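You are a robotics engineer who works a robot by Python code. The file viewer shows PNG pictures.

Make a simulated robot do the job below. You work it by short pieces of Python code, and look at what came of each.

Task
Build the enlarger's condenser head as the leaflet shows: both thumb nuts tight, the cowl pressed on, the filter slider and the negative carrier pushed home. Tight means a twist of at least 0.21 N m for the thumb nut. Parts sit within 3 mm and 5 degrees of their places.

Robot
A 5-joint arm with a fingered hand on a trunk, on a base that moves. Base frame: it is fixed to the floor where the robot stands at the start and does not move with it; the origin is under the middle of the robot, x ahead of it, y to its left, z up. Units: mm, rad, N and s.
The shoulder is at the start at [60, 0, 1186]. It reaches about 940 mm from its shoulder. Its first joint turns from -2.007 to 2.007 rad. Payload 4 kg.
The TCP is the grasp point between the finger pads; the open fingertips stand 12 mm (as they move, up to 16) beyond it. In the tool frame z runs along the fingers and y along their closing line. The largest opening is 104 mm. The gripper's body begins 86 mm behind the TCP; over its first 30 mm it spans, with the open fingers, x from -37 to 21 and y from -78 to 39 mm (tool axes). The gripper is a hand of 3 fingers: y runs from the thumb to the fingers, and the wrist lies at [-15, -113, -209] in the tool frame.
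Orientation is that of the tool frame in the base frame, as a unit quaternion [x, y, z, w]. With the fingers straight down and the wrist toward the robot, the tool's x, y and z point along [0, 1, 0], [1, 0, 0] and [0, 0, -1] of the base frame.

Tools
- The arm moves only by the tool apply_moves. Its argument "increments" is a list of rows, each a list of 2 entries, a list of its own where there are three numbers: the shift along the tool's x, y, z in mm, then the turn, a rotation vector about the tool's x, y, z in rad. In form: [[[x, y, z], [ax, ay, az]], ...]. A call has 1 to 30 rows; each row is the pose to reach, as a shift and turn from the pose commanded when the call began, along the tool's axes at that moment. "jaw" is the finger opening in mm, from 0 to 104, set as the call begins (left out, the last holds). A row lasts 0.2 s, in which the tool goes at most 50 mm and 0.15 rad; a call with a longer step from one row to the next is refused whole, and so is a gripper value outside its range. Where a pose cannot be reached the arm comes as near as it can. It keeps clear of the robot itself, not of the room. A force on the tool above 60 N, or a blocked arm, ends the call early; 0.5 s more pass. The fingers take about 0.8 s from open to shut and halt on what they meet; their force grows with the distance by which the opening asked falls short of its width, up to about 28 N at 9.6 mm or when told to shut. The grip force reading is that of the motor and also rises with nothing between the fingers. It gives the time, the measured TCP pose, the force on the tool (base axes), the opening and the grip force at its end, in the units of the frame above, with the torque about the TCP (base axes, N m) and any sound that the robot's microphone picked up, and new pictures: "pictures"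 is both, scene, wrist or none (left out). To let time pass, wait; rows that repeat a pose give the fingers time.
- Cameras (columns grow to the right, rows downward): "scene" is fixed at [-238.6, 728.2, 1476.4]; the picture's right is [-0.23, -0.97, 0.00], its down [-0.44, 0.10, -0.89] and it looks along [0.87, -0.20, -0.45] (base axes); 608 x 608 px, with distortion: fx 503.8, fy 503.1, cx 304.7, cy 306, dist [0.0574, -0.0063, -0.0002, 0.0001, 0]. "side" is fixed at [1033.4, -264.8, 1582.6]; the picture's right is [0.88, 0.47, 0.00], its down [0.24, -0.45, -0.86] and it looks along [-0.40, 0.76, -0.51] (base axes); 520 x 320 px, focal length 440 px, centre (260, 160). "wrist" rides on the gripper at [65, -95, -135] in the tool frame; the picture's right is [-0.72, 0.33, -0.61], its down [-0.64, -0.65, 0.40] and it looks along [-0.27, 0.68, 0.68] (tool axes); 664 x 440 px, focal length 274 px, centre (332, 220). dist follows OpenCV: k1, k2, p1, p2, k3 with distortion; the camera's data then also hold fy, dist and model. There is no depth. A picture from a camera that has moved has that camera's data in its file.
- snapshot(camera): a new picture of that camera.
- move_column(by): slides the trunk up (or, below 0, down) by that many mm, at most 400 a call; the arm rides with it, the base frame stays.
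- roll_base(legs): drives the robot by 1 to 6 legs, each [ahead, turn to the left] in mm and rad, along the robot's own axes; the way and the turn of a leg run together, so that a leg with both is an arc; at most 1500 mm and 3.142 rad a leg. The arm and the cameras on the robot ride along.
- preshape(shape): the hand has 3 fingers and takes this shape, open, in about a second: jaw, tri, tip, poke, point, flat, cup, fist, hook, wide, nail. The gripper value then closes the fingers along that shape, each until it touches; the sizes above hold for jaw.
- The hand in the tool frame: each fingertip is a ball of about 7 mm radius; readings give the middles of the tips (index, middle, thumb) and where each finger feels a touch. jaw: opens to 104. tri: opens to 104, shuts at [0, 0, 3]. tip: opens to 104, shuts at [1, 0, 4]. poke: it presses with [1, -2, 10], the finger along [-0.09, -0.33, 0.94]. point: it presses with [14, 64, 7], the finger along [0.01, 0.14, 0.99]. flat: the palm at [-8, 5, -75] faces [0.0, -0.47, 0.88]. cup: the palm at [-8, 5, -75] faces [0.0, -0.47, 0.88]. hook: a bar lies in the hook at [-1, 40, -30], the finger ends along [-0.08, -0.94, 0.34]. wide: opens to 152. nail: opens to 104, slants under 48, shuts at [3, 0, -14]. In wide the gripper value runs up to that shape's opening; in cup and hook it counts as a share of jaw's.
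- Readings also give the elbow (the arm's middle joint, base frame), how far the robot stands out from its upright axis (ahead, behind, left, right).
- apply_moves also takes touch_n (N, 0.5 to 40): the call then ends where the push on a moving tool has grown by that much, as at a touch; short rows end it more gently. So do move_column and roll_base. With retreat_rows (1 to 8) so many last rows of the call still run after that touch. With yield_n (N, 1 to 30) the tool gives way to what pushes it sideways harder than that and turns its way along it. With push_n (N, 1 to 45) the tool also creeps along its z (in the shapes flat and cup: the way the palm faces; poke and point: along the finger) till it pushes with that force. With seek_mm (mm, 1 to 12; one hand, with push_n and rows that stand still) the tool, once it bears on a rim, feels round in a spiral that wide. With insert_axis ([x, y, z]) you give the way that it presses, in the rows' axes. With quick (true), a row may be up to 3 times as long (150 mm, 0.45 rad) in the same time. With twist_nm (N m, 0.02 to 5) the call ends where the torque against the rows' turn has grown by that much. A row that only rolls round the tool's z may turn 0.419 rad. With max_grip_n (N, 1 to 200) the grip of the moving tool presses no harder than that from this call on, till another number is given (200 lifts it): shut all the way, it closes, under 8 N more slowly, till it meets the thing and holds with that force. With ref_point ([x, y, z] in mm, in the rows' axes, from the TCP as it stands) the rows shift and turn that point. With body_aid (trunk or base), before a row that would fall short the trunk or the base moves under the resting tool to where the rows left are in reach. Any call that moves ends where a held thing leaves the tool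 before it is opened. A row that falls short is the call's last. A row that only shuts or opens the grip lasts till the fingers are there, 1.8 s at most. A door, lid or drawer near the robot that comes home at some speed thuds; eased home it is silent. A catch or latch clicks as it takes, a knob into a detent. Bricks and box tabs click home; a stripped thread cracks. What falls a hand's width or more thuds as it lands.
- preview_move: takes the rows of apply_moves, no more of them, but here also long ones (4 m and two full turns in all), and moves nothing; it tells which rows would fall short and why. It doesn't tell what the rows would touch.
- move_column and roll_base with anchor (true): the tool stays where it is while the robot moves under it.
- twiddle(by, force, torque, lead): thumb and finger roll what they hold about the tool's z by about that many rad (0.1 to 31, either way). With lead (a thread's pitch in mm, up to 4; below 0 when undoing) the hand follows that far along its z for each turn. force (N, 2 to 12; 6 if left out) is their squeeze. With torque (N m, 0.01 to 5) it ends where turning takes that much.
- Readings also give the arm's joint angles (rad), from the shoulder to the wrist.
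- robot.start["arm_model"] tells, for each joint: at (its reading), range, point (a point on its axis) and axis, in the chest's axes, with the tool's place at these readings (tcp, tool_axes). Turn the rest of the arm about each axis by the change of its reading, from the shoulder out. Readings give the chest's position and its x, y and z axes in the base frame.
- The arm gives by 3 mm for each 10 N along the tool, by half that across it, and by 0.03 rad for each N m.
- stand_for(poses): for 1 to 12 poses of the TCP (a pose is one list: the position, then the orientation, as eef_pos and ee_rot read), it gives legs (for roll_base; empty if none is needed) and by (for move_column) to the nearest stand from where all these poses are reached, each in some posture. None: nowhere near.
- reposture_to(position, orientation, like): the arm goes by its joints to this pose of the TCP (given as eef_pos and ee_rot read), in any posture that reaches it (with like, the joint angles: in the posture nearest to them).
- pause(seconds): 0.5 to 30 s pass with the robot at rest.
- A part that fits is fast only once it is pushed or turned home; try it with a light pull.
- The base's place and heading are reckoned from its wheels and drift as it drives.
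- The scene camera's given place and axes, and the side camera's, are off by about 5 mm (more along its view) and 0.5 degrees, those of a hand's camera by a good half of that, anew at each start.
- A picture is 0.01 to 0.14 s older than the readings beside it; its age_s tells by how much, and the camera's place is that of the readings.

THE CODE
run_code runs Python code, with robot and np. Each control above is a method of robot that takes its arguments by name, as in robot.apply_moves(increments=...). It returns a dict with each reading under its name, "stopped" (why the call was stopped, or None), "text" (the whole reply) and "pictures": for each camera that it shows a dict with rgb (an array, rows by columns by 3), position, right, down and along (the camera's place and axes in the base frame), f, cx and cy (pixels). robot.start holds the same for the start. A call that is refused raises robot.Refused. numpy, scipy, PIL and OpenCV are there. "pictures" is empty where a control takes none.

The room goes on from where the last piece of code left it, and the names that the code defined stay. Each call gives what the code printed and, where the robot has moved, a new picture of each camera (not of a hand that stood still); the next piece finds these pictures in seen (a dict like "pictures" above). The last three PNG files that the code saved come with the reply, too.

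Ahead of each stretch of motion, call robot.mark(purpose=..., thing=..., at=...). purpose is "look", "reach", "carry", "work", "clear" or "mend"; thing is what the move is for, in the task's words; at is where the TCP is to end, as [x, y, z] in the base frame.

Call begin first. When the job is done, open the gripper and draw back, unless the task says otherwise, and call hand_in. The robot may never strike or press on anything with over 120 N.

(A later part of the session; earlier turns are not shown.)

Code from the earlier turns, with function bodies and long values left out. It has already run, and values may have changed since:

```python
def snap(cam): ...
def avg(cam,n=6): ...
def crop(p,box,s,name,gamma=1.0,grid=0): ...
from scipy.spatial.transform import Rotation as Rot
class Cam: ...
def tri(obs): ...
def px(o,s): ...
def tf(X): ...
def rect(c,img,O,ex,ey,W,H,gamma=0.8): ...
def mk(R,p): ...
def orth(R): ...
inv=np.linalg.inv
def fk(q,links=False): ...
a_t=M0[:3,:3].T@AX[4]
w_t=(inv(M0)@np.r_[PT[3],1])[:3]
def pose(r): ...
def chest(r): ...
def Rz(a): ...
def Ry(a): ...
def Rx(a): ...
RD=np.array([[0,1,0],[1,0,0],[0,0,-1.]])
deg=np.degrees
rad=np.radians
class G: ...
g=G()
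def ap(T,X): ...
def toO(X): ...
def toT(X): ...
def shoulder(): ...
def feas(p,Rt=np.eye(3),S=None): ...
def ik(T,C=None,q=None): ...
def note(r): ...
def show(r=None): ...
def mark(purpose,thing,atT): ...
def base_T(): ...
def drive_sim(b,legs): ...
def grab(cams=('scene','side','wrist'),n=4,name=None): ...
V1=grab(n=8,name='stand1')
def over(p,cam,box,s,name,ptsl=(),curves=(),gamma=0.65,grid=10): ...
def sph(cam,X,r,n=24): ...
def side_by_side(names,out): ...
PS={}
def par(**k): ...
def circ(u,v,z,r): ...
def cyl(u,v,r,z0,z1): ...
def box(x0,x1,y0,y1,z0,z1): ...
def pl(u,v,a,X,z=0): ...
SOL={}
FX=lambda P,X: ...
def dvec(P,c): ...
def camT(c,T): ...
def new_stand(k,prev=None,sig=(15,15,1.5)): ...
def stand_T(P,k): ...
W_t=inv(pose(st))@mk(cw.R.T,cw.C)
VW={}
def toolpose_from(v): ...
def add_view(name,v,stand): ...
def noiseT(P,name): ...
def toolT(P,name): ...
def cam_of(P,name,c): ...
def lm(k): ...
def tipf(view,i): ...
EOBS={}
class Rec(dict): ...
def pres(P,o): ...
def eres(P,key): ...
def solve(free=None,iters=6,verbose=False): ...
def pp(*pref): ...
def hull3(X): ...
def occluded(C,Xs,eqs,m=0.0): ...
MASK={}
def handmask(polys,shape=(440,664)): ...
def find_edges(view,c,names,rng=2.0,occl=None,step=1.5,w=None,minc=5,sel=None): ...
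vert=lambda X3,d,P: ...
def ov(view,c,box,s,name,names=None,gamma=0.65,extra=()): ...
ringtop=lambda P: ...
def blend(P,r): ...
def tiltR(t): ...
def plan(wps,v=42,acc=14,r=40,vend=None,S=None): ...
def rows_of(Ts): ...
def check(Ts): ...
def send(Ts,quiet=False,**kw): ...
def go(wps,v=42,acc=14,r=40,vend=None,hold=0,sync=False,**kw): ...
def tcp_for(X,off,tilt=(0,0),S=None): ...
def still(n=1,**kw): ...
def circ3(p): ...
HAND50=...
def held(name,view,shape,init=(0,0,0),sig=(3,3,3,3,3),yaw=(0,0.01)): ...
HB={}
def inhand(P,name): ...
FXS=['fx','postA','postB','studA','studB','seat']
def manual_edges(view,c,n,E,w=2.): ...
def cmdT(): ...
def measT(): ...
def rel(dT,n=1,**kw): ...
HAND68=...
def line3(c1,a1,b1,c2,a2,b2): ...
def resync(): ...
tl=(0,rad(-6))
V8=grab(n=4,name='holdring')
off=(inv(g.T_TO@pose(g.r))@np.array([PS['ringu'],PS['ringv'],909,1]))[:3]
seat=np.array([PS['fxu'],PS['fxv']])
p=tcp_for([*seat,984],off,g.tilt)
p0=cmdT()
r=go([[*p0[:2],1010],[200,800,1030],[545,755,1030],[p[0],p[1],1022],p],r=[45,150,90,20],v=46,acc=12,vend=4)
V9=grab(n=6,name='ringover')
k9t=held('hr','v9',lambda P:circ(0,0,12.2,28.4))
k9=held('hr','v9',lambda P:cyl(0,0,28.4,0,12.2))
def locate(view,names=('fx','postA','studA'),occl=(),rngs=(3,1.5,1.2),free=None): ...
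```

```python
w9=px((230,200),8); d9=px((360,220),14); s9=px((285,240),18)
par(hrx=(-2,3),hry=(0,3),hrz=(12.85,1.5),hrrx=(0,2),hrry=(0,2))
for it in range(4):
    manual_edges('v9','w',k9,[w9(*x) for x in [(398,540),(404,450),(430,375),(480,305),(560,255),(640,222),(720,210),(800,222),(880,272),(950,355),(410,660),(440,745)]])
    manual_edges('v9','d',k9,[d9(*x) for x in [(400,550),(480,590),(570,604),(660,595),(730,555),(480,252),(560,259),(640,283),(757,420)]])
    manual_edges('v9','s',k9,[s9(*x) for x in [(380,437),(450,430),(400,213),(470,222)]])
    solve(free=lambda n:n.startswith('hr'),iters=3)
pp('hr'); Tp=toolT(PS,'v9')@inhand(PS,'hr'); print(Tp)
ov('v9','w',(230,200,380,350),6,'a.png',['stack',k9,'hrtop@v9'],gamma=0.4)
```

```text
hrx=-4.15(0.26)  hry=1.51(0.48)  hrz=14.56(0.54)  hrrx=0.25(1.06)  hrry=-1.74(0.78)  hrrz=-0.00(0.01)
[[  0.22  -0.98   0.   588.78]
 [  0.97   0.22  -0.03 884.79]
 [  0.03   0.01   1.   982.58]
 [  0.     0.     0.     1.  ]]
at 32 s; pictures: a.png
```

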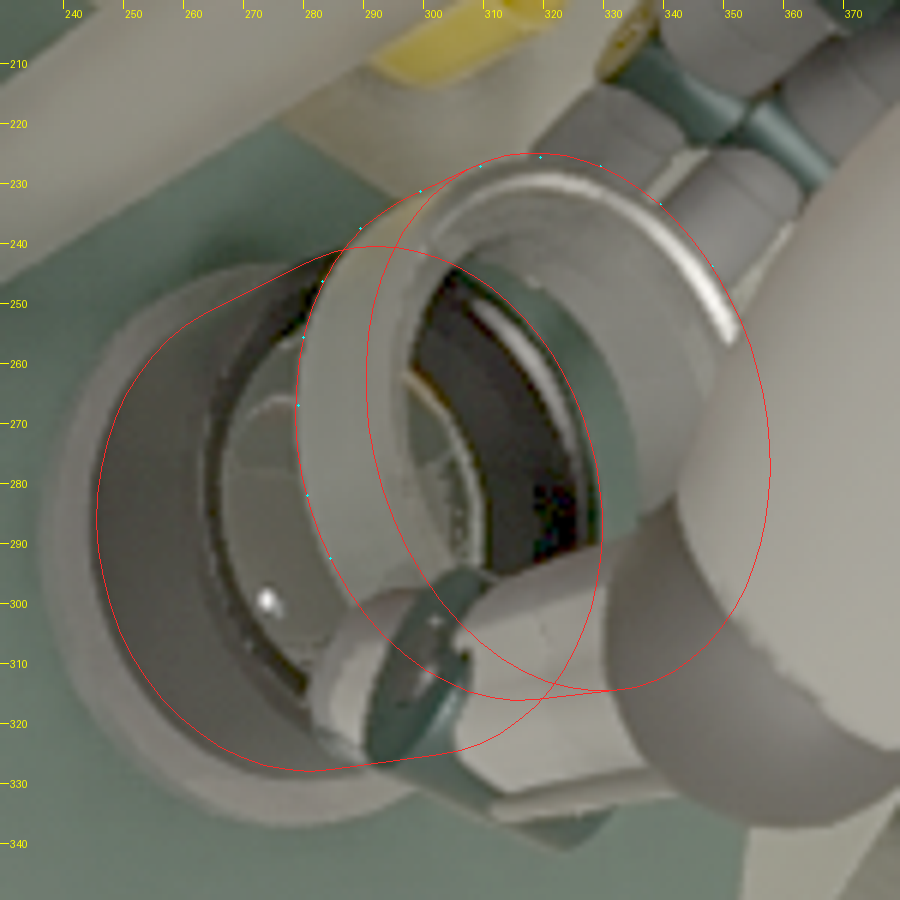

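```python
for k in list(EOBS):
    if '@' in k[2]: EOBS.pop(k)
axis=np.array([587.2,879.8])
def down_axis(): return [round(float(x),4) for x in g.cmd[:3,:3].T@[0,0,-1.]]
d=np.r_[axis-Tp[:2,3],0]; print(d,down_axis())
r=rel([d*0.6]+[d]*9,push_n=6,insert_axis=down_axis())
print(r['fingertips'],r['touch'])
```

```text
[-1.58 -4.99  0.  ] [0.1045, 0.0, 0.9945]
t 34.2 TCP(T) [582.28 879.75 979.8 ] yaw 77.3 z [0.101, -0.021, -0.995] F [-0.7, -0.2, 6.6] M [-0.05, 0.01, 0.01] w 47.8 gf 18.2 stop None
    mean force : [-0.48, -0.35, 2.41]
    touch : [[3.9, 25.2, 4.6], [-11.1, 27.7, 4.8], [-0.3, -28.8, 2.3]]
    joints allow a turn about the tool's z of : [0.0, 0.0]
    err [ 2.31  4.68 16.55] [-0.0013, 0.0014, -0.0002] rows 10
[[6.3, 29.9, 4.3], [-10.9, 32.2, 4.0], [0.9, -33.6, 3.0]] [[3.9, 25.2, 4.6], [-11.1, 27.7, 4.8], [-0.3, -28.8, 2.3]]
at 34 s; pictures: scene, wrist, side
```

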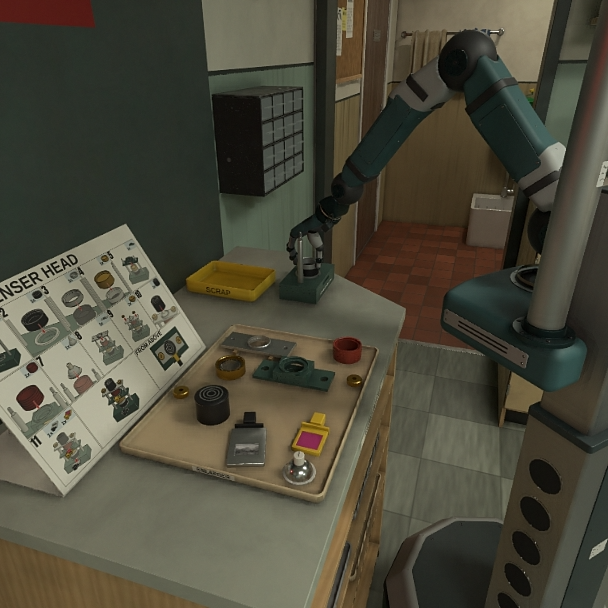

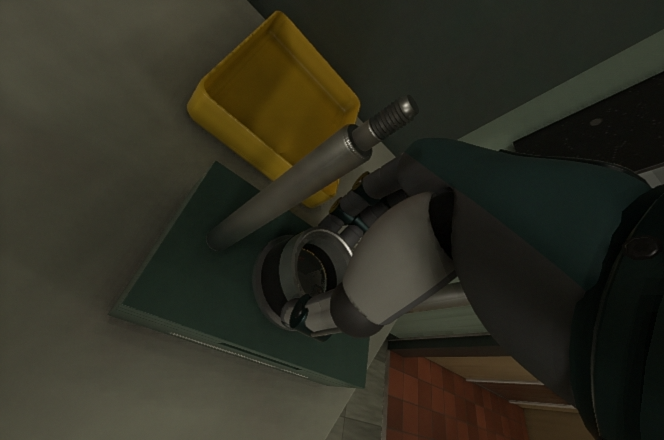

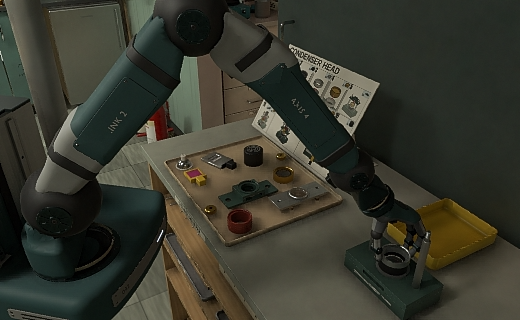

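```python
g.cmd[:3,:3]=Rz(0.0055)@g.cmd[:3,:3]@Rot.from_rotvec([0.0013,-0.0014,0.0002]).as_matrix()
def send(Ts,quiet=False,**kw):
    rows=rows_of(Ts); r=note(robot.apply_moves(increments=rows,**kw)); g.log[-1]['rows']=rows; g.log[-1]['kw']=kw; m=pose(r); E=inv(Ts[-1])@m
    if not quiet: show(); print('    err',E[:3,3],np.round(Rot.from_matrix(E[:3,:3]).as_rotvec(),4).tolist(),'rows',len(Ts))
    if r['stopped'] is None and not any(k in kw for k in('push_n','yield_n','seek_mm')): g.cmd=Ts[-1].copy()
    elif r['stopped'] is None: g.cmd=mk(Ts[-1][:3,:3],m[:3,3])
    else:
        Tall=[g.cmd]+list(Ts); k=int(np.argmin([np.linalg.norm(T[:3,3]-m[:3,3])+100*np.linalg.norm(T[:3,:3]-m[:3,:3]) for T in Tall])); g.cmd=mk(Tall[k][:3,:3],m[:3,3])
    return r
def resync(): g.cmd=mk(g.cmd[:3,:3],g.r['eef_pos'])
p0=cmdT()
mark('clear','spacer ring',[*p0[:2],1020])
r=still(1,jaw=64)
p=tcp_for([PS['brassu'],PS['brassv'],955],[-2.3,0,0])
mark('reach','brass lens cell',[*p[:2],923])
r=go([[*p0[:2],1025],[535,770,1030,0,rad(-4)],[300,800,1030,0,0],[*p[:2],1010,0,0],[*p,0,0]],r=[30,80,120,40],v=46,acc=13,vend=5)
```

```text
t 36.5 TCP(T) [582.21 880.06 980.2 ] yaw 77.3 z [0.101, -0.021, -0.995] F [-0.2, 0.1, 0.0] M [-0.01, -0.03, -0.01] w 64.9 gf 0.2 stop None
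    mean force : [-0.12, 0.01, 0.4]
    joints allow a turn about the tool's z of : [0.0, 0.0]
    err [ 0.1   0.28 -0.41] [-0.0007, 0.0014, 0.0053] rows 1
t 40.2 TCP(T) [149.8  894.36 950.7 ] yaw 111.6 z [-0.002, -0.001, -1.0] F [0.7, -0.3, -0.3] M [-0.01, -0.02, 0.02] w 64.9 gf 0.0 stop None
    joints allow a turn about the tool's z of : [0.0, 0.0]
    err [2.55 0.54 4.3 ] [0.0002, 0.002, -0.0029] rows 17
at 40 s; pictures: scene, wrist, side
```

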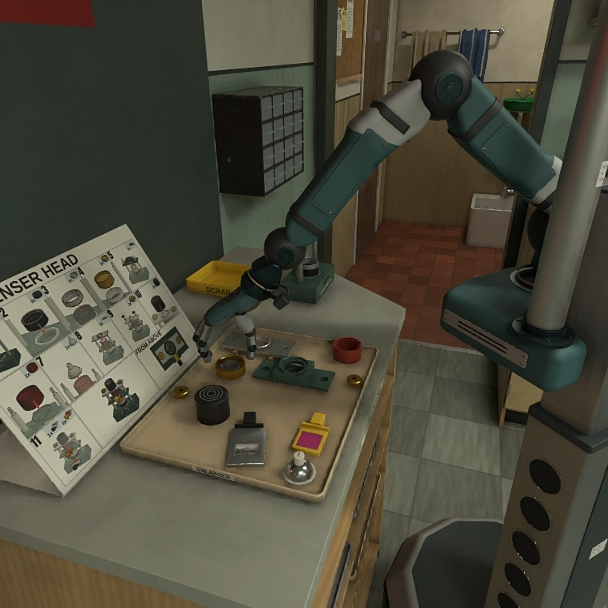

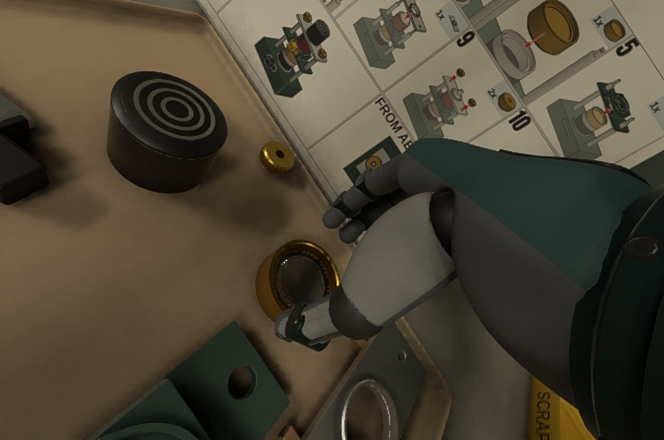

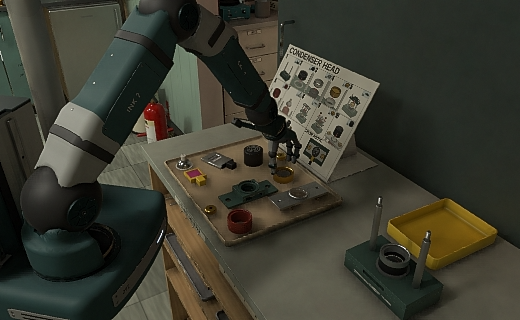

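```python
V10=grab(n=6,name='overbrass'); add_view('v10',V10,1); MASK['v10','w']=HAND68
for k in list(EOBS):
    if k[2]=='stack': EOBS.pop(k)
par(stz=(982,3))
for it in range(3):
    find_edges('v10','s',['stack'],rng=1.2,occl=FXS,minc=3); find_edges('v10','d',['stack'],rng=1.2,occl=FXS,minc=3); solve(free=lambda n:n in('stu','stv','stz'),iters=3)
pp('stu','stv','stz')
for k in list(EOBS):
    if k[2]=='stack': EOBS.pop(k)
for rg in (3,1.5,1.2):
    find_edges('v10','w',['cowl','nut2','brass','brwing','brh2'],rng=rg,minc=3,occl=['cowl','brblock','brass']); solve(iters=2)
for n in ['brass','cowl','nut2','br','o1']: pp(n)
print([round(PS[f'nv10_{i}'],2) for i in range(6)])
ov('v10','w',(90,55,460,440),3.4,'a.png',['cowl','nut2','brass','brwing','brh2','plate'],gamma=0.55)
ov('v10','d',(360,225,430,290),14,'b.png',['stack'],gamma=0.5)
ov('v10','s',(285,240,335,285),16,'c.png',['stack'],gamma=0.5)
```

```text
studr=3.93(0.00)  studz=1079.10(0.00)  stu=586.75(0.27)  stv=879.03(0.29)  stz=980.42(0.45)
brassu=154.48(1.00)  brassv=895.94(0.78)  brassr=28.43(0.16)  brassh=21.00(5.00)  brassb=909.03(0.52)  brasst=925.91(0.44)
cowlu=31.29(0.97)  cowlv=869.60(0.71)  cowlr=28.64(0.05)  cowlh=43.00(5.00)  cowlb=905.48(0.43)  cowlt=947.72(0.41)
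nut2u=59.51(1.07)  nut2v=949.39(0.78)  nut2r=13.95(0.09)  nut2h=13.00(5.00)  nut2b=910.39(0.48)  nut2t=919.63(0.48)
brassu=154.48(1.00)  brassv=895.94(0.78)  brassr=28.43(0.16)  brassh=21.00(5.00)  bru=178.54(0.88)  brv=772.46(0.72)  bra=1.08(0.10)  brw=28.94(0.06)  brl=75.20(0.10)  brz0=909.65(0.40)  brz1=915.68(0.39)  brb=29.40(0.24)  brz2=932.62(0.42)  brhr=7.92(0.04)  brassb=909.03(0.52)  brasst=925.91(0.44)
o1u=1.66(0.83)  o1v=2.20(0.79)  o1a=-0.06(0.10)
[np.float64(-0.14), np.float64(-0.56), np.float64(0.1), np.float64(-0.1), np.float64(-0.09), np.float64(-0.19)]
at 40 s; pictures: a.png, b.png, c.png
```

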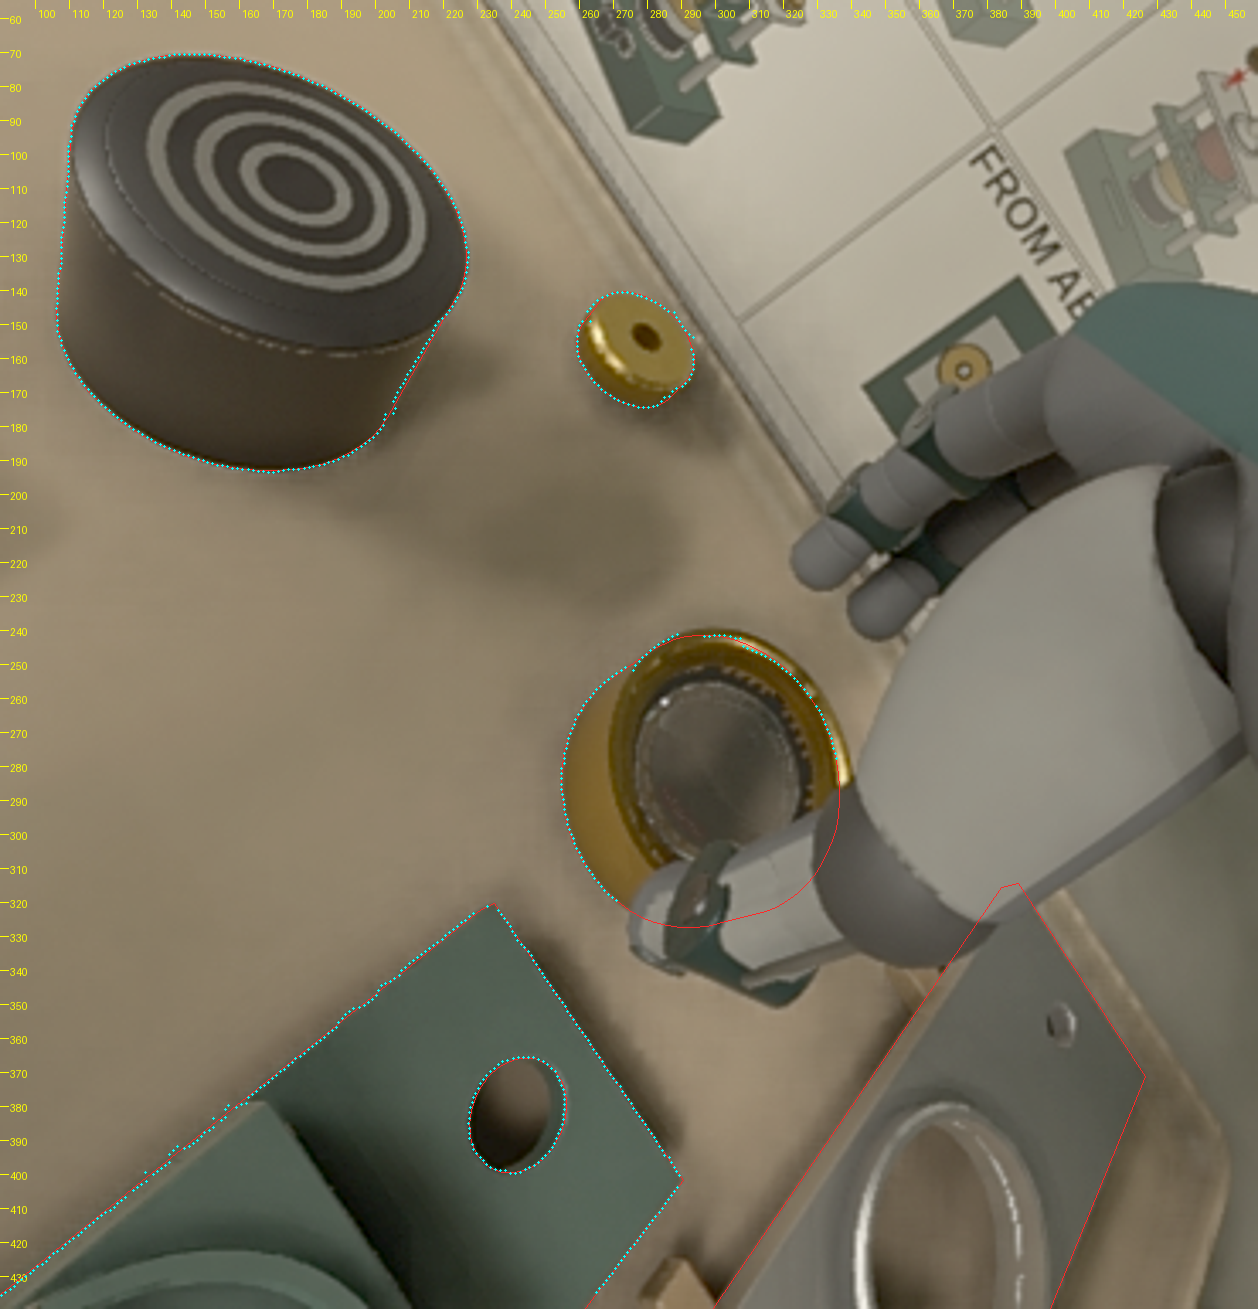

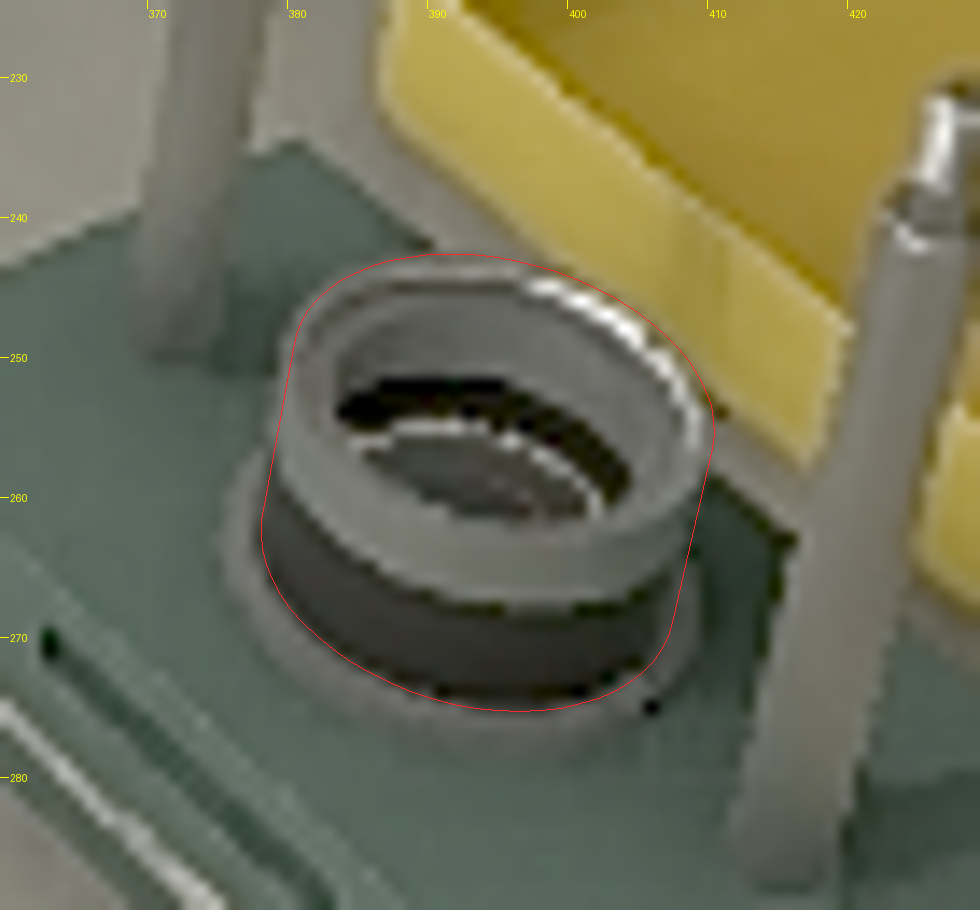

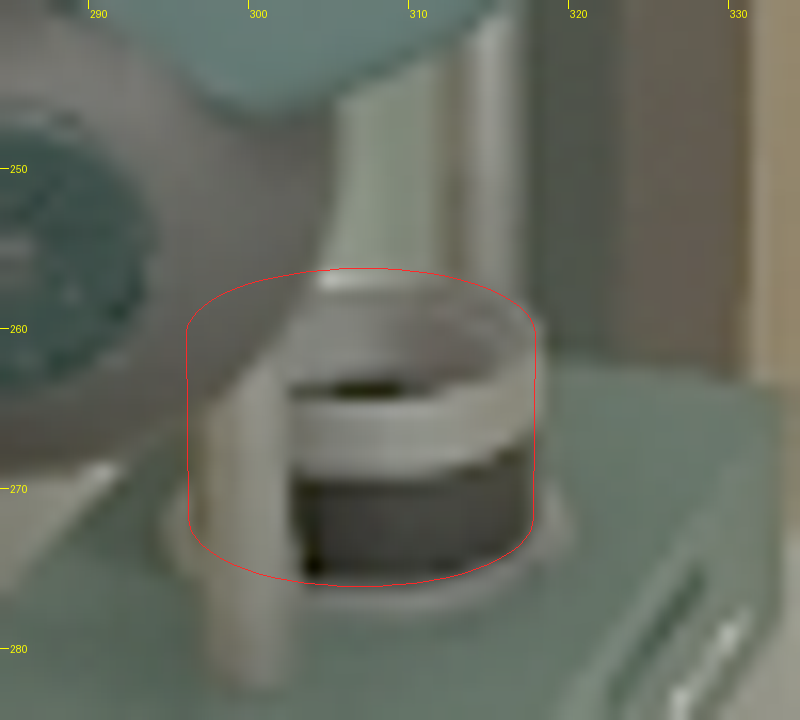

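```python
for k in list(EOBS):
    if k[2]=='brass': EOBS.pop(k)
g.T_TO=stand_T(PS,g.stand)
resync(); g.cmd[2,3]+=1.0
p=tcp_for([154.6,896.2,924.5],[-2.5,0,0])
r=go([[*p[:2],940],p],acc=7,v=12,r=5,touch_n=3)
assert r['stopped'] is None
r=still(1,jaw=0,max_grip_n=18)
V11=grab(n=3,name='holdbrass'); add_view('v11',V11,1); MASK['v11','w']=HAND50
off=(inv(g.T_TO@pose(g.r))@np.array([154.6,896.2,909,1]))[:3]; print(off,r['fingertips'])
assert 44<r['gripper_width']<54 and len(r['touch'])==3
offb=off.copy(); offb[:2]=[-2.5,-0.3]
p=tcp_for([*axis,995],offb); p0=cmdT(); print(p)
mark('carry','brass lens cell',[*p[:2],995])
r=go([[*p0[:2],1015],[330,805,1035],[548,765,1040],[p[0],p[1],1035],p],r=[45,120,80,20],v=46,acc=12,vend=4)
```

```text
t 41.7 TCP(T) [152.55 895.55 926.3 ] yaw 111.5 z [0.0, 0.0, -1.0] F [-1.0, 0.1, -0.4] M [-0.01, 0.0, 0.03] w 64.9 gf 0.0 stop None
    joints allow a turn about the tool's z of : [0.0, 0.0]
    err [-0.36  0.15 -1.8 ] [0.0, 0.0, -0.001] rows 4
t 43.0 TCP(T) [152.49 895.28 926.1 ] yaw 111.5 z [0.001, -0.002, -1.0] F [-0.4, 0.0, 0.0] M [-0.02, 0.01, -0.01] w 49.6 gf 17.6 stop None
    mean force : [-0.05, -0.15, -0.24]
    touch : [[3.7, 26.5, 3.7], [-9.3, 26.9, 3.4], [0.0, -28.9, 3.3]]
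    joints allow a turn about the tool's z of : [0.0, 0.0]
    err [-0.2  -0.09 -1.6 ] [0.002, -0.0002, -0.001] rows 1
[-2.3   0.12 17.1 ] [[5.7, 30.3, 3.8], [-11.4, 30.9, 4.0], [0.3, -34.0, 2.5]]
[ 584.98  880.99 1012.1 ]
t 46.7 TCP(T) [ 585.75  882.71 1013.5 ] yaw 68.7 z [0.0, -0.002, -1.0] F [-0.1, -0.1, -2.0] M [0.02, -0.01, 0.02] w 48.7 gf 17.9 stop None
    touch : [[5.1, 26.5, 3.9], [-9.5, 26.8, 3.4], [0.5, -30.3, 3.2]]
    joints allow a turn about the tool's z of : [0.0, 0.0]
    err [-0.09  1.88 -1.4 ] [0.0018, -0.0009, 0.0006] rows 17
at 47 s; pictures: scene, wrist, side
```

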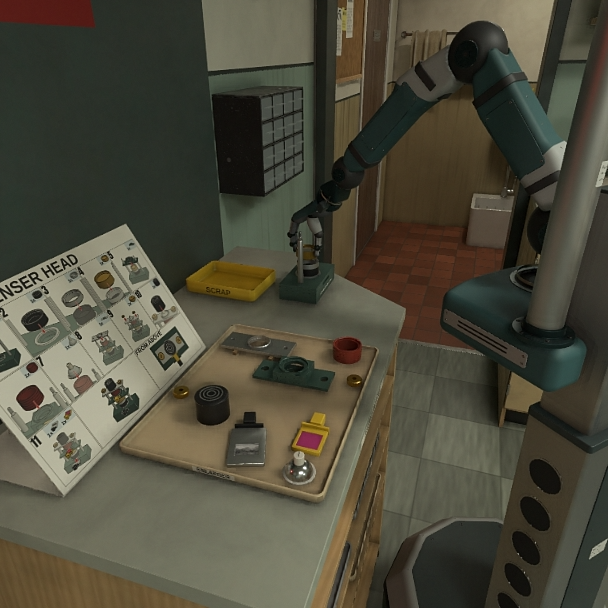

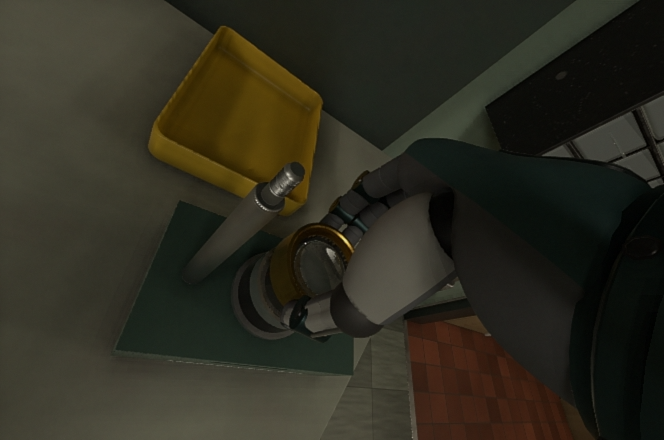

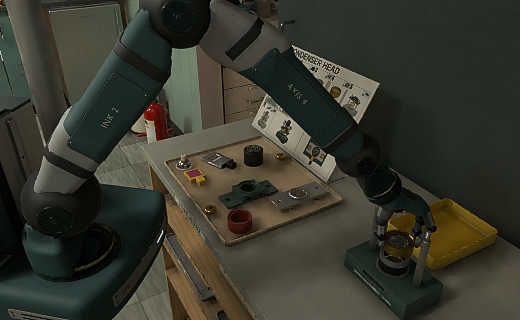

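```python
rr=robot.snapshot(camera='wrist'); print({k:v for k,v in rr.items() if k not in('pictures','text')})
V12=grab(n=6,name='brassover'); add_view('v12',V12,1); MASK['v12','w']=HAND50
for n,v in VW.items():
    E=inv(v['T'])@mk(v['c'].R.T,v['c'].C); print(n,E[:3,3],np.round(Rot.from_matrix(W_t[:3,:3].T@E[:3,:3]).as_rotvec(),4).tolist())
k12=held('hs','v12',lambda P:cyl(0,0,28.5,0,20),(-2.4,-0.2,17.1),sig=(1.5,1.5,1,1.5,1.5))
locate('v12',occl=[k12])
PS['stz']=980.5
ov('v12','w',(225,200,375,350),7,'a.png',['stack',k12],gamma=0.4)
ov('v12','d',(360,215,430,285),14,'b.png',['stack',k12],gamma=0.5)
ov('v12','s',(285,235,335,285),16,'c.png',['stack',k12],gamma=0.5)
print(toolT(PS,'v12')@inhand(PS,'hs'))
```

```text
{'stopped': None, 'taken': ''}
v0 [  65.39  -95.01 -135.75] [0.0, 0.0, 0.0]
v1 [  63.63  -94.97 -134.7 ] [-0.0017, -0.0027, 0.002]
v2 [  64.13  -95.57 -133.89] [0.0002, -0.0, -0.0012]
v3 [  64.87  -94.83 -134.76] [-0.0008, 0.0001, -0.0005]
v4 [  64.61  -92.25 -136.29] [-0.0018, -0.0022, 0.0017]
v5 [  65.69  -94.99 -135.29] [-0.0035, 0.0006, 0.0019]
v6 [  64.    -94.65 -134.31] [-0.0031, -0.0018, -0.0003]
v7 [  64.3   -96.04 -136.52] [-0.0016, -0.0041, 0.0017]
v8 [  65.85  -95.29 -135.58] [-0.0007, -0.0018, 0.0013]
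v9 [  64.65  -95.95 -134.27] [-0.0006, -0.0007, 0.0002]
v10 [  64.54  -93.56 -135.85] [-0.0014, -0.0008, 0.0004]
v11 [  64.35  -94.59 -134.32] [0.0017, 0.0004, 0.0014]
v12 [  64.41  -94.96 -134.99] [-0.0017, -0.0019, -0.0003]
v12 {'fx': 291, 'postA': 140, 'studA': 40} [np.float64(-0.04), np.float64(0.01), np.float64(-1.03), np.float64(-0.09), np.float64(0.05), np.float64(-0.03)]
[[  0.36  -0.93  -0.   587.88]
 [  0.93   0.36   0.   881.57]
 [ -0.    -0.     1.   995.38]
 [  0.     0.     0.     1.  ]]
at 47 s; pictures: a.png, b.png, c.png
```

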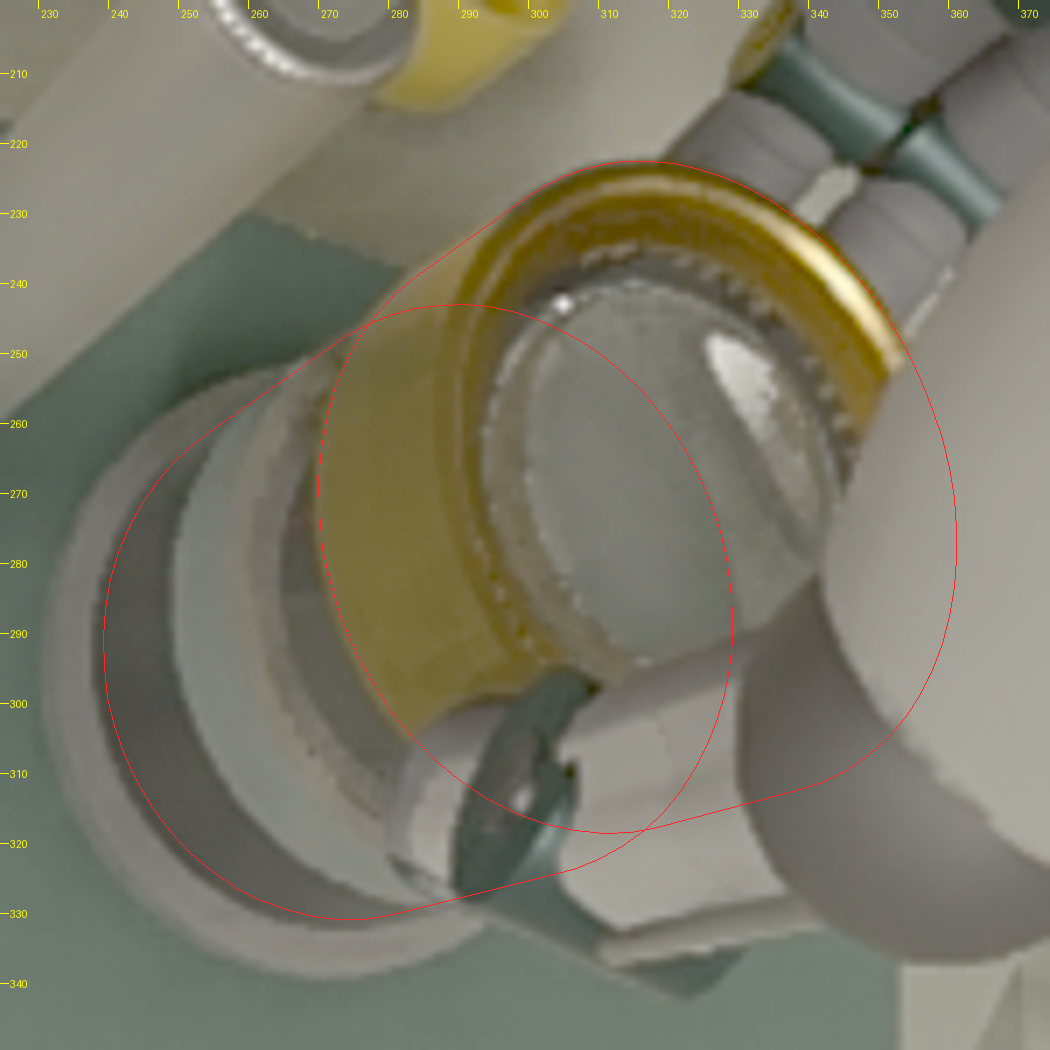

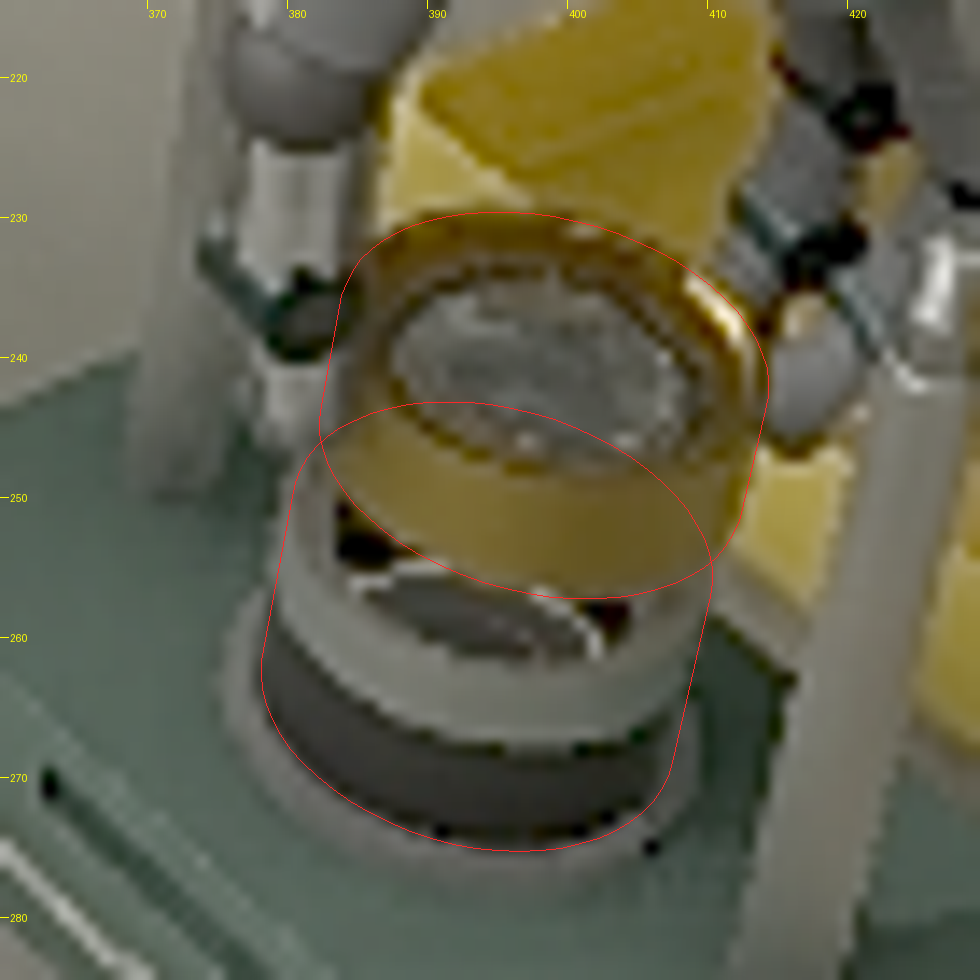

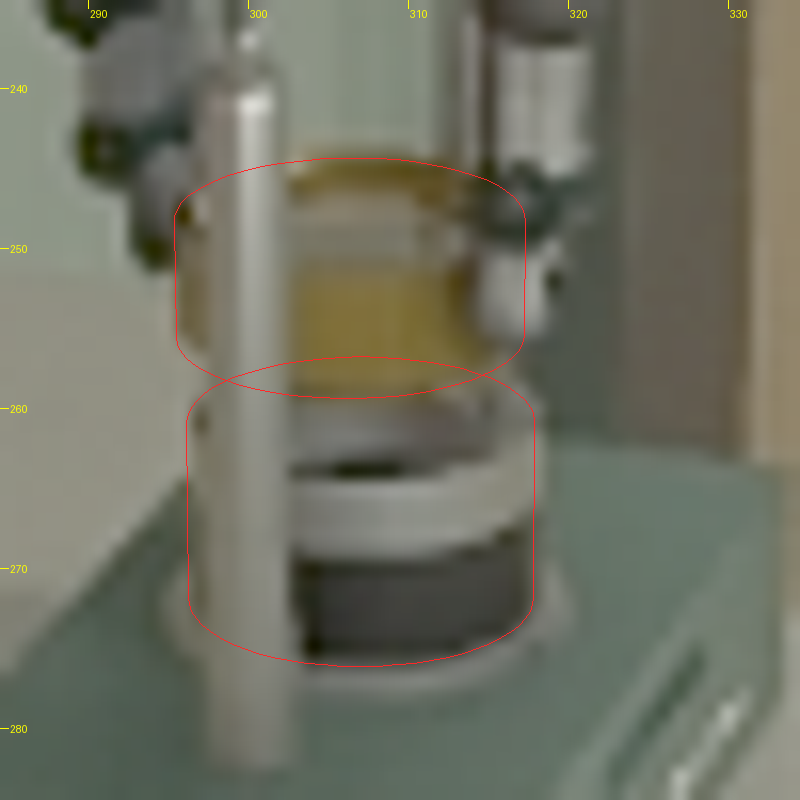

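```python
W_t[:3,:3]=W_t[:3,:3]@Rot.from_rotvec([-0.0012,-0.0012,0.0005]).as_matrix(); W_t[:3,3]=[64.7,-94.9,-135.1]
def add_view(name,v,stand=None):
    c=Cam(v['wrist']); VW[name]=dict(v=v,stand=g.stand if stand is None else stand,T=mk(c.R.T,c.C)@inv(W_t),c=c)
    for i in range(6): par(**{f'n{name}_{i}':(0,0.5 if i<3 else 0.12)})
def look(name,mask=None,n=5):
    v=grab(n=n,name=name); add_view(name,v)
    if mask is not None: MASK[name,'w']=mask
    g.view=name; return v
Tp=toolT(PS,'v12')@inhand(PS,'hs')
d=np.r_[np.array([586.7,879.4])-Tp[:2,3],0]; print(d)
r=rel([d*0.6]+[d]*9,push_n=6,insert_axis=down_axis())
print(r['fingertips'],r['touch'])
```

```text
[-1.18 -2.17  0.  ]
t 48.9 TCP(T) [584.75 879.96 996.2 ] yaw 68.8 z [0.002, 0.0, -1.0] F [-1.7, -0.1, 5.0] M [-0.01, -0.03, -0.02] w 48.1 gf 18.1 stop None
    mean force : [0.24, 0.09, 0.79]
    touch : [[5.0, 26.2, 4.2], [-10.0, 27.0, 4.3], [-0.3, -29.2, 2.7]]
    joints allow a turn about the tool's z of : [0.0, 0.0]
    err [-0.46  1.41 15.9 ] [-0.0009, -0.0018, -0.0007] rows 10
[[5.7, 30.3, 3.8], [-12.5, 31.1, 2.8], [0.3, -34.0, 2.5]] [[5.0, 26.2, 4.2], [-10.0, 27.0, 4.3], [-0.3, -29.2, 2.7]]
at 49 s; pictures: scene, wrist, side
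```

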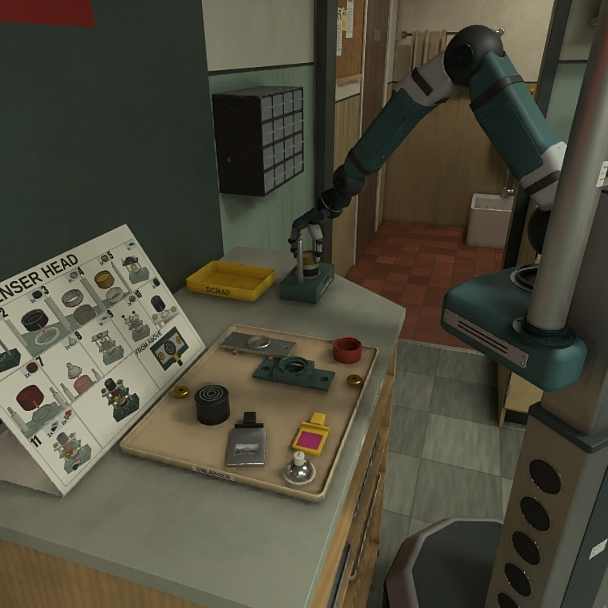

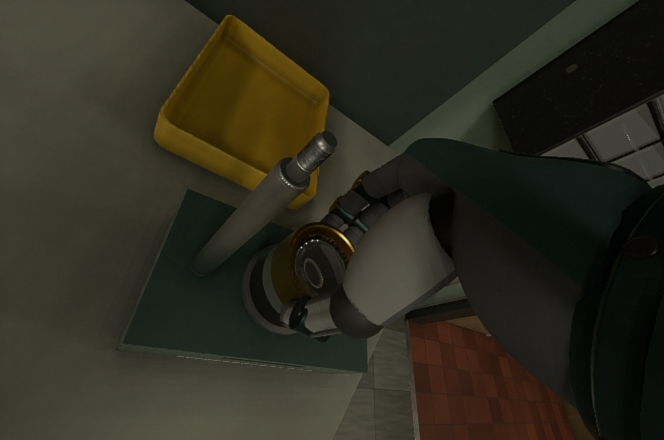

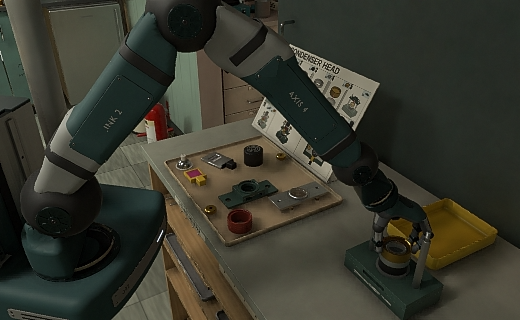

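```python
crop(V1['scene'],(380,250,608,608),3.6,'a.png',0.55,10)
crop(V1['side'],(0,130,200,320),6,'b.png',0.5,10)
Cb=g.T_TO@chest(g.r); cS=cam_of(PS,'v1','s'); cD=cam_of(PS,'v1','d')
def aty(c,uv,y):
    v=inv(Cb)[:3,:3]@c.ray(uv); o=ap(inv(Cb),c.C); return o+v*(y-o[1])/v[1]+[0,0,Cb[2,3]]
for uv in [(443,303),(443,320),(545,358),(545,388),(560,390)]: print(uv,aty(cS,uv,326))
```

```text
(443, 303) [   4.2   326.   1142.64]
(443, 320) [  -0.28  326.   1116.33]
(545, 358) [-167.14  326.   1143.81]
(545, 388) [-176.17  326.   1105.86]
(560, 390) [-194.14  326.   1114.58]
at 49 s; pictures: a.png, b.png
```

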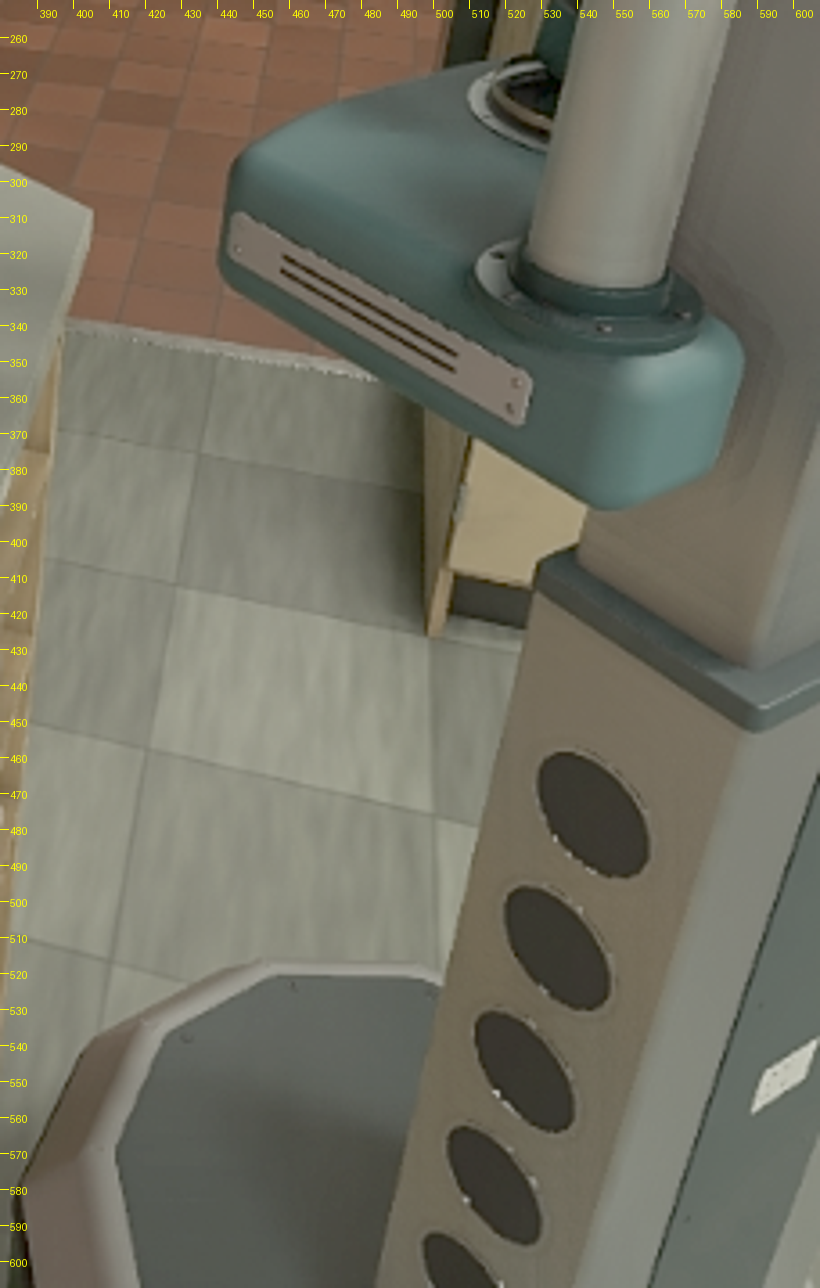

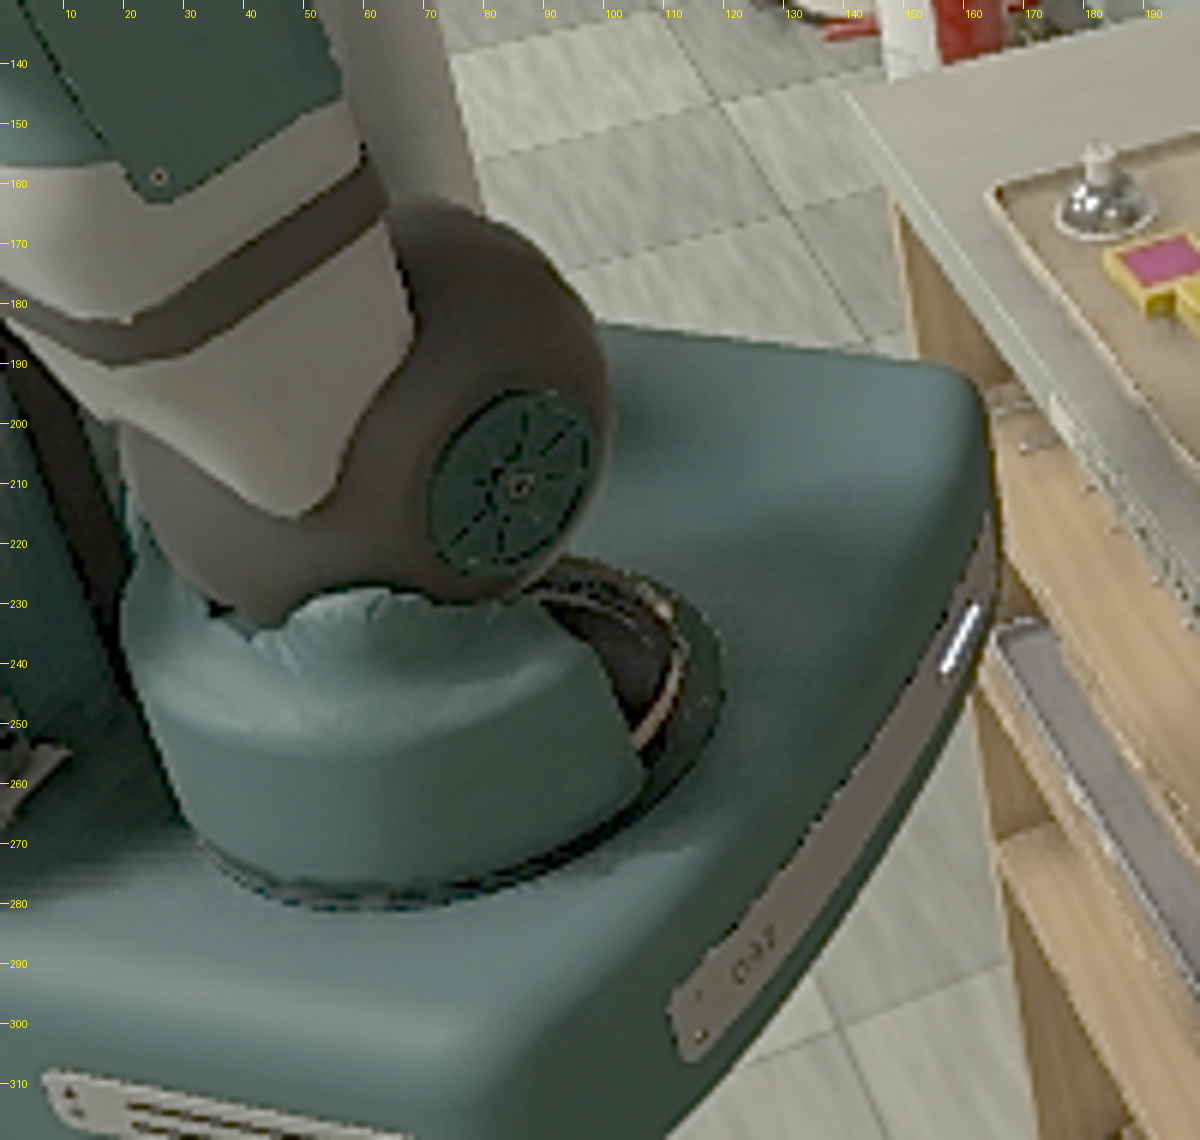

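```python
def atzc(c,uv,z): X=c.atz(uv,z); return np.r_[ap(inv(Cb),X)[:2],z]
for z in (1060,1080):
    print([atzc(cS,uv,z) for uv in [(444,297),(548,358),(586,348)]],[atzc(cD,uv,z) for uv in [(158,193),(80,300),(130,250)]])
print(aty(cS,(548,391),215),aty(cS,(441,328),215))
BENCH=np.array([(-255,610),(555,612),(555+0.552*480,612+0.834*480),(820,1215),(-255,1215)],float)
def dpoly(P,pt):
    a=P; t=np.roll(P,-1,0)-a; f=np.clip(((pt-a)*t).sum(1)/(t*t).sum(1),0,1); return np.linalg.norm(a+f[:,None]*t-pt,axis=1).min()
def clear(path): return min(dpoly(BENCH,b[:2]) for b in path)
for uv in [(405,308),(380,297),(340,277),(334,273),(294,253),(240,247)]: print(cS.atz(uv,900))
def delta(phi):
    a=RD@Ry(phi)@a_t; return deg(np.arctan2(a[1],a[0]))
print([(p,round(delta(rad(p)),1)) for p in (-6,-8,-10,-12,-15,30,40,45,50,60)])
def stand_pose(X,yaw,phi,D,h):
    """centre of the base for closing-line yaw at X, with lean phi, shoulder distance D, heading h"""
    R=Rz(rad(yaw))@RD@Ry(rad(phi)); a=R@a_t; an=a[:2]/np.linalg.norm(a[:2]); wr=(np.array(X)+R@w_t)[:2]
    S=wr-an*(D-(np.array(X)[:2]-wr)@an); return np.r_[S-60*np.array([np.cos(rad(h)),np.sin(rad(h))]),rad(h)]
def chest_at(b,z=1186): return inv(g.T_TO)@mk(Rz(b[2]),[b[0],b[1],z])
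def test(b,X,yaw,phi):
    T=inv(g.T_TO)@mk(Rz(rad(yaw))@RD@Ry(rad(phi)),X); q,e=ik(T,chest_at(b),np.array([-rad(yaw)+b[2],0.8,1.2,0,0])); return np.round(q,2),round(e,2)
for phi,D,h in [(-12,750,64),(-12,730,64),(-15,730,62)]:
    b=stand_pose([178.5,772.5,925],181.1,phi,D,h); print(phi,b,clear([b]),test(b,[178.5,772.5,925],181.1,phi))
    b=stand_pose([587,879.6,1016],90.1,phi,575,38); print('   ',b,clear([b]),test(b,[587,879.6,1016],90.1,phi))
print(base_T())
```

```text
[array([ 141.4 ,  183.14, 1060.  ]), array([ -91.23,  196.42, 1060.  ]), array([-100.11,  122.51, 1060.  ])] [array([ 111.05,  210.21, 1060.  ]), array([ 110.55,  -77.85, 1060.  ]), array([ 133.64,   39.84, 1060.  ])]
[array([ 111.69,  214.  , 1080.  ]), array([-109.76,  226.64, 1080.  ]), array([-118.22,  156.28, 1080.  ])] [array([ 125.07,  183.98, 1080.  ]), array([ 124.59,  -93.02, 1080.  ]), array([ 146.8 ,   20.15, 1080.  ])]
[-114.77  215.   1021.61] [ 107.87  215.   1018.53]
[556.04 613.7  900.  ]
[599.   684.75 900.  ]
[692.69 817.48 900.  ]
[715.23 841.44 900.  ]
[ 831.45 1005.76  900.  ]
[ 828.27 1192.46  900.  ]
[(-6, np.float64(-7.9)), (-8, np.float64(-10.5)), (-10, np.float64(-13.0)), (-12, np.float64(-15.4)), (-15, np.float64(-19.0)), (30, np.float64(33.6)), (40, np.float64(40.5)), (45, np.float64(43.2)), (50, np.float64(45.5)), (60, np.float64(49.0))]
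-12 [879.48 535.36   1.12] 312.8805291976097 (array([-1.77,  1.11,  1.07,  0.29, -0.34]), np.float64(0.02))
    [390.1  287.46   0.66] 324.1285363578993 (array([-0.64,  0.5 ,  1.92,  0.05, -0.34]), np.float64(0.03))
-12 [860.1  540.31   1.12] 293.9900019757894 (array([-1.77,  1.04,  1.2 ,  0.23, -0.34]), np.float64(0.02))
    [390.1  287.46   0.66] 324.1285363578993 (array([-0.64,  0.5 ,  1.92,  0.05, -0.34]), np.float64(0.03))
-15 [844.98 495.1    1.08] 306.33108017146344 (array([-1.75,  1.04,  1.22,  0.2 , -0.42]), np.float64(0.02))
    [353.3  298.72   0.66] 312.78432361737987 (array([-0.58,  0.5 ,  1.93,  0.02, -0.42]), np.float64(0.03))
[347.69 289.79   0.83]
at 49 s; pictures: none, as the robot has not moved
```

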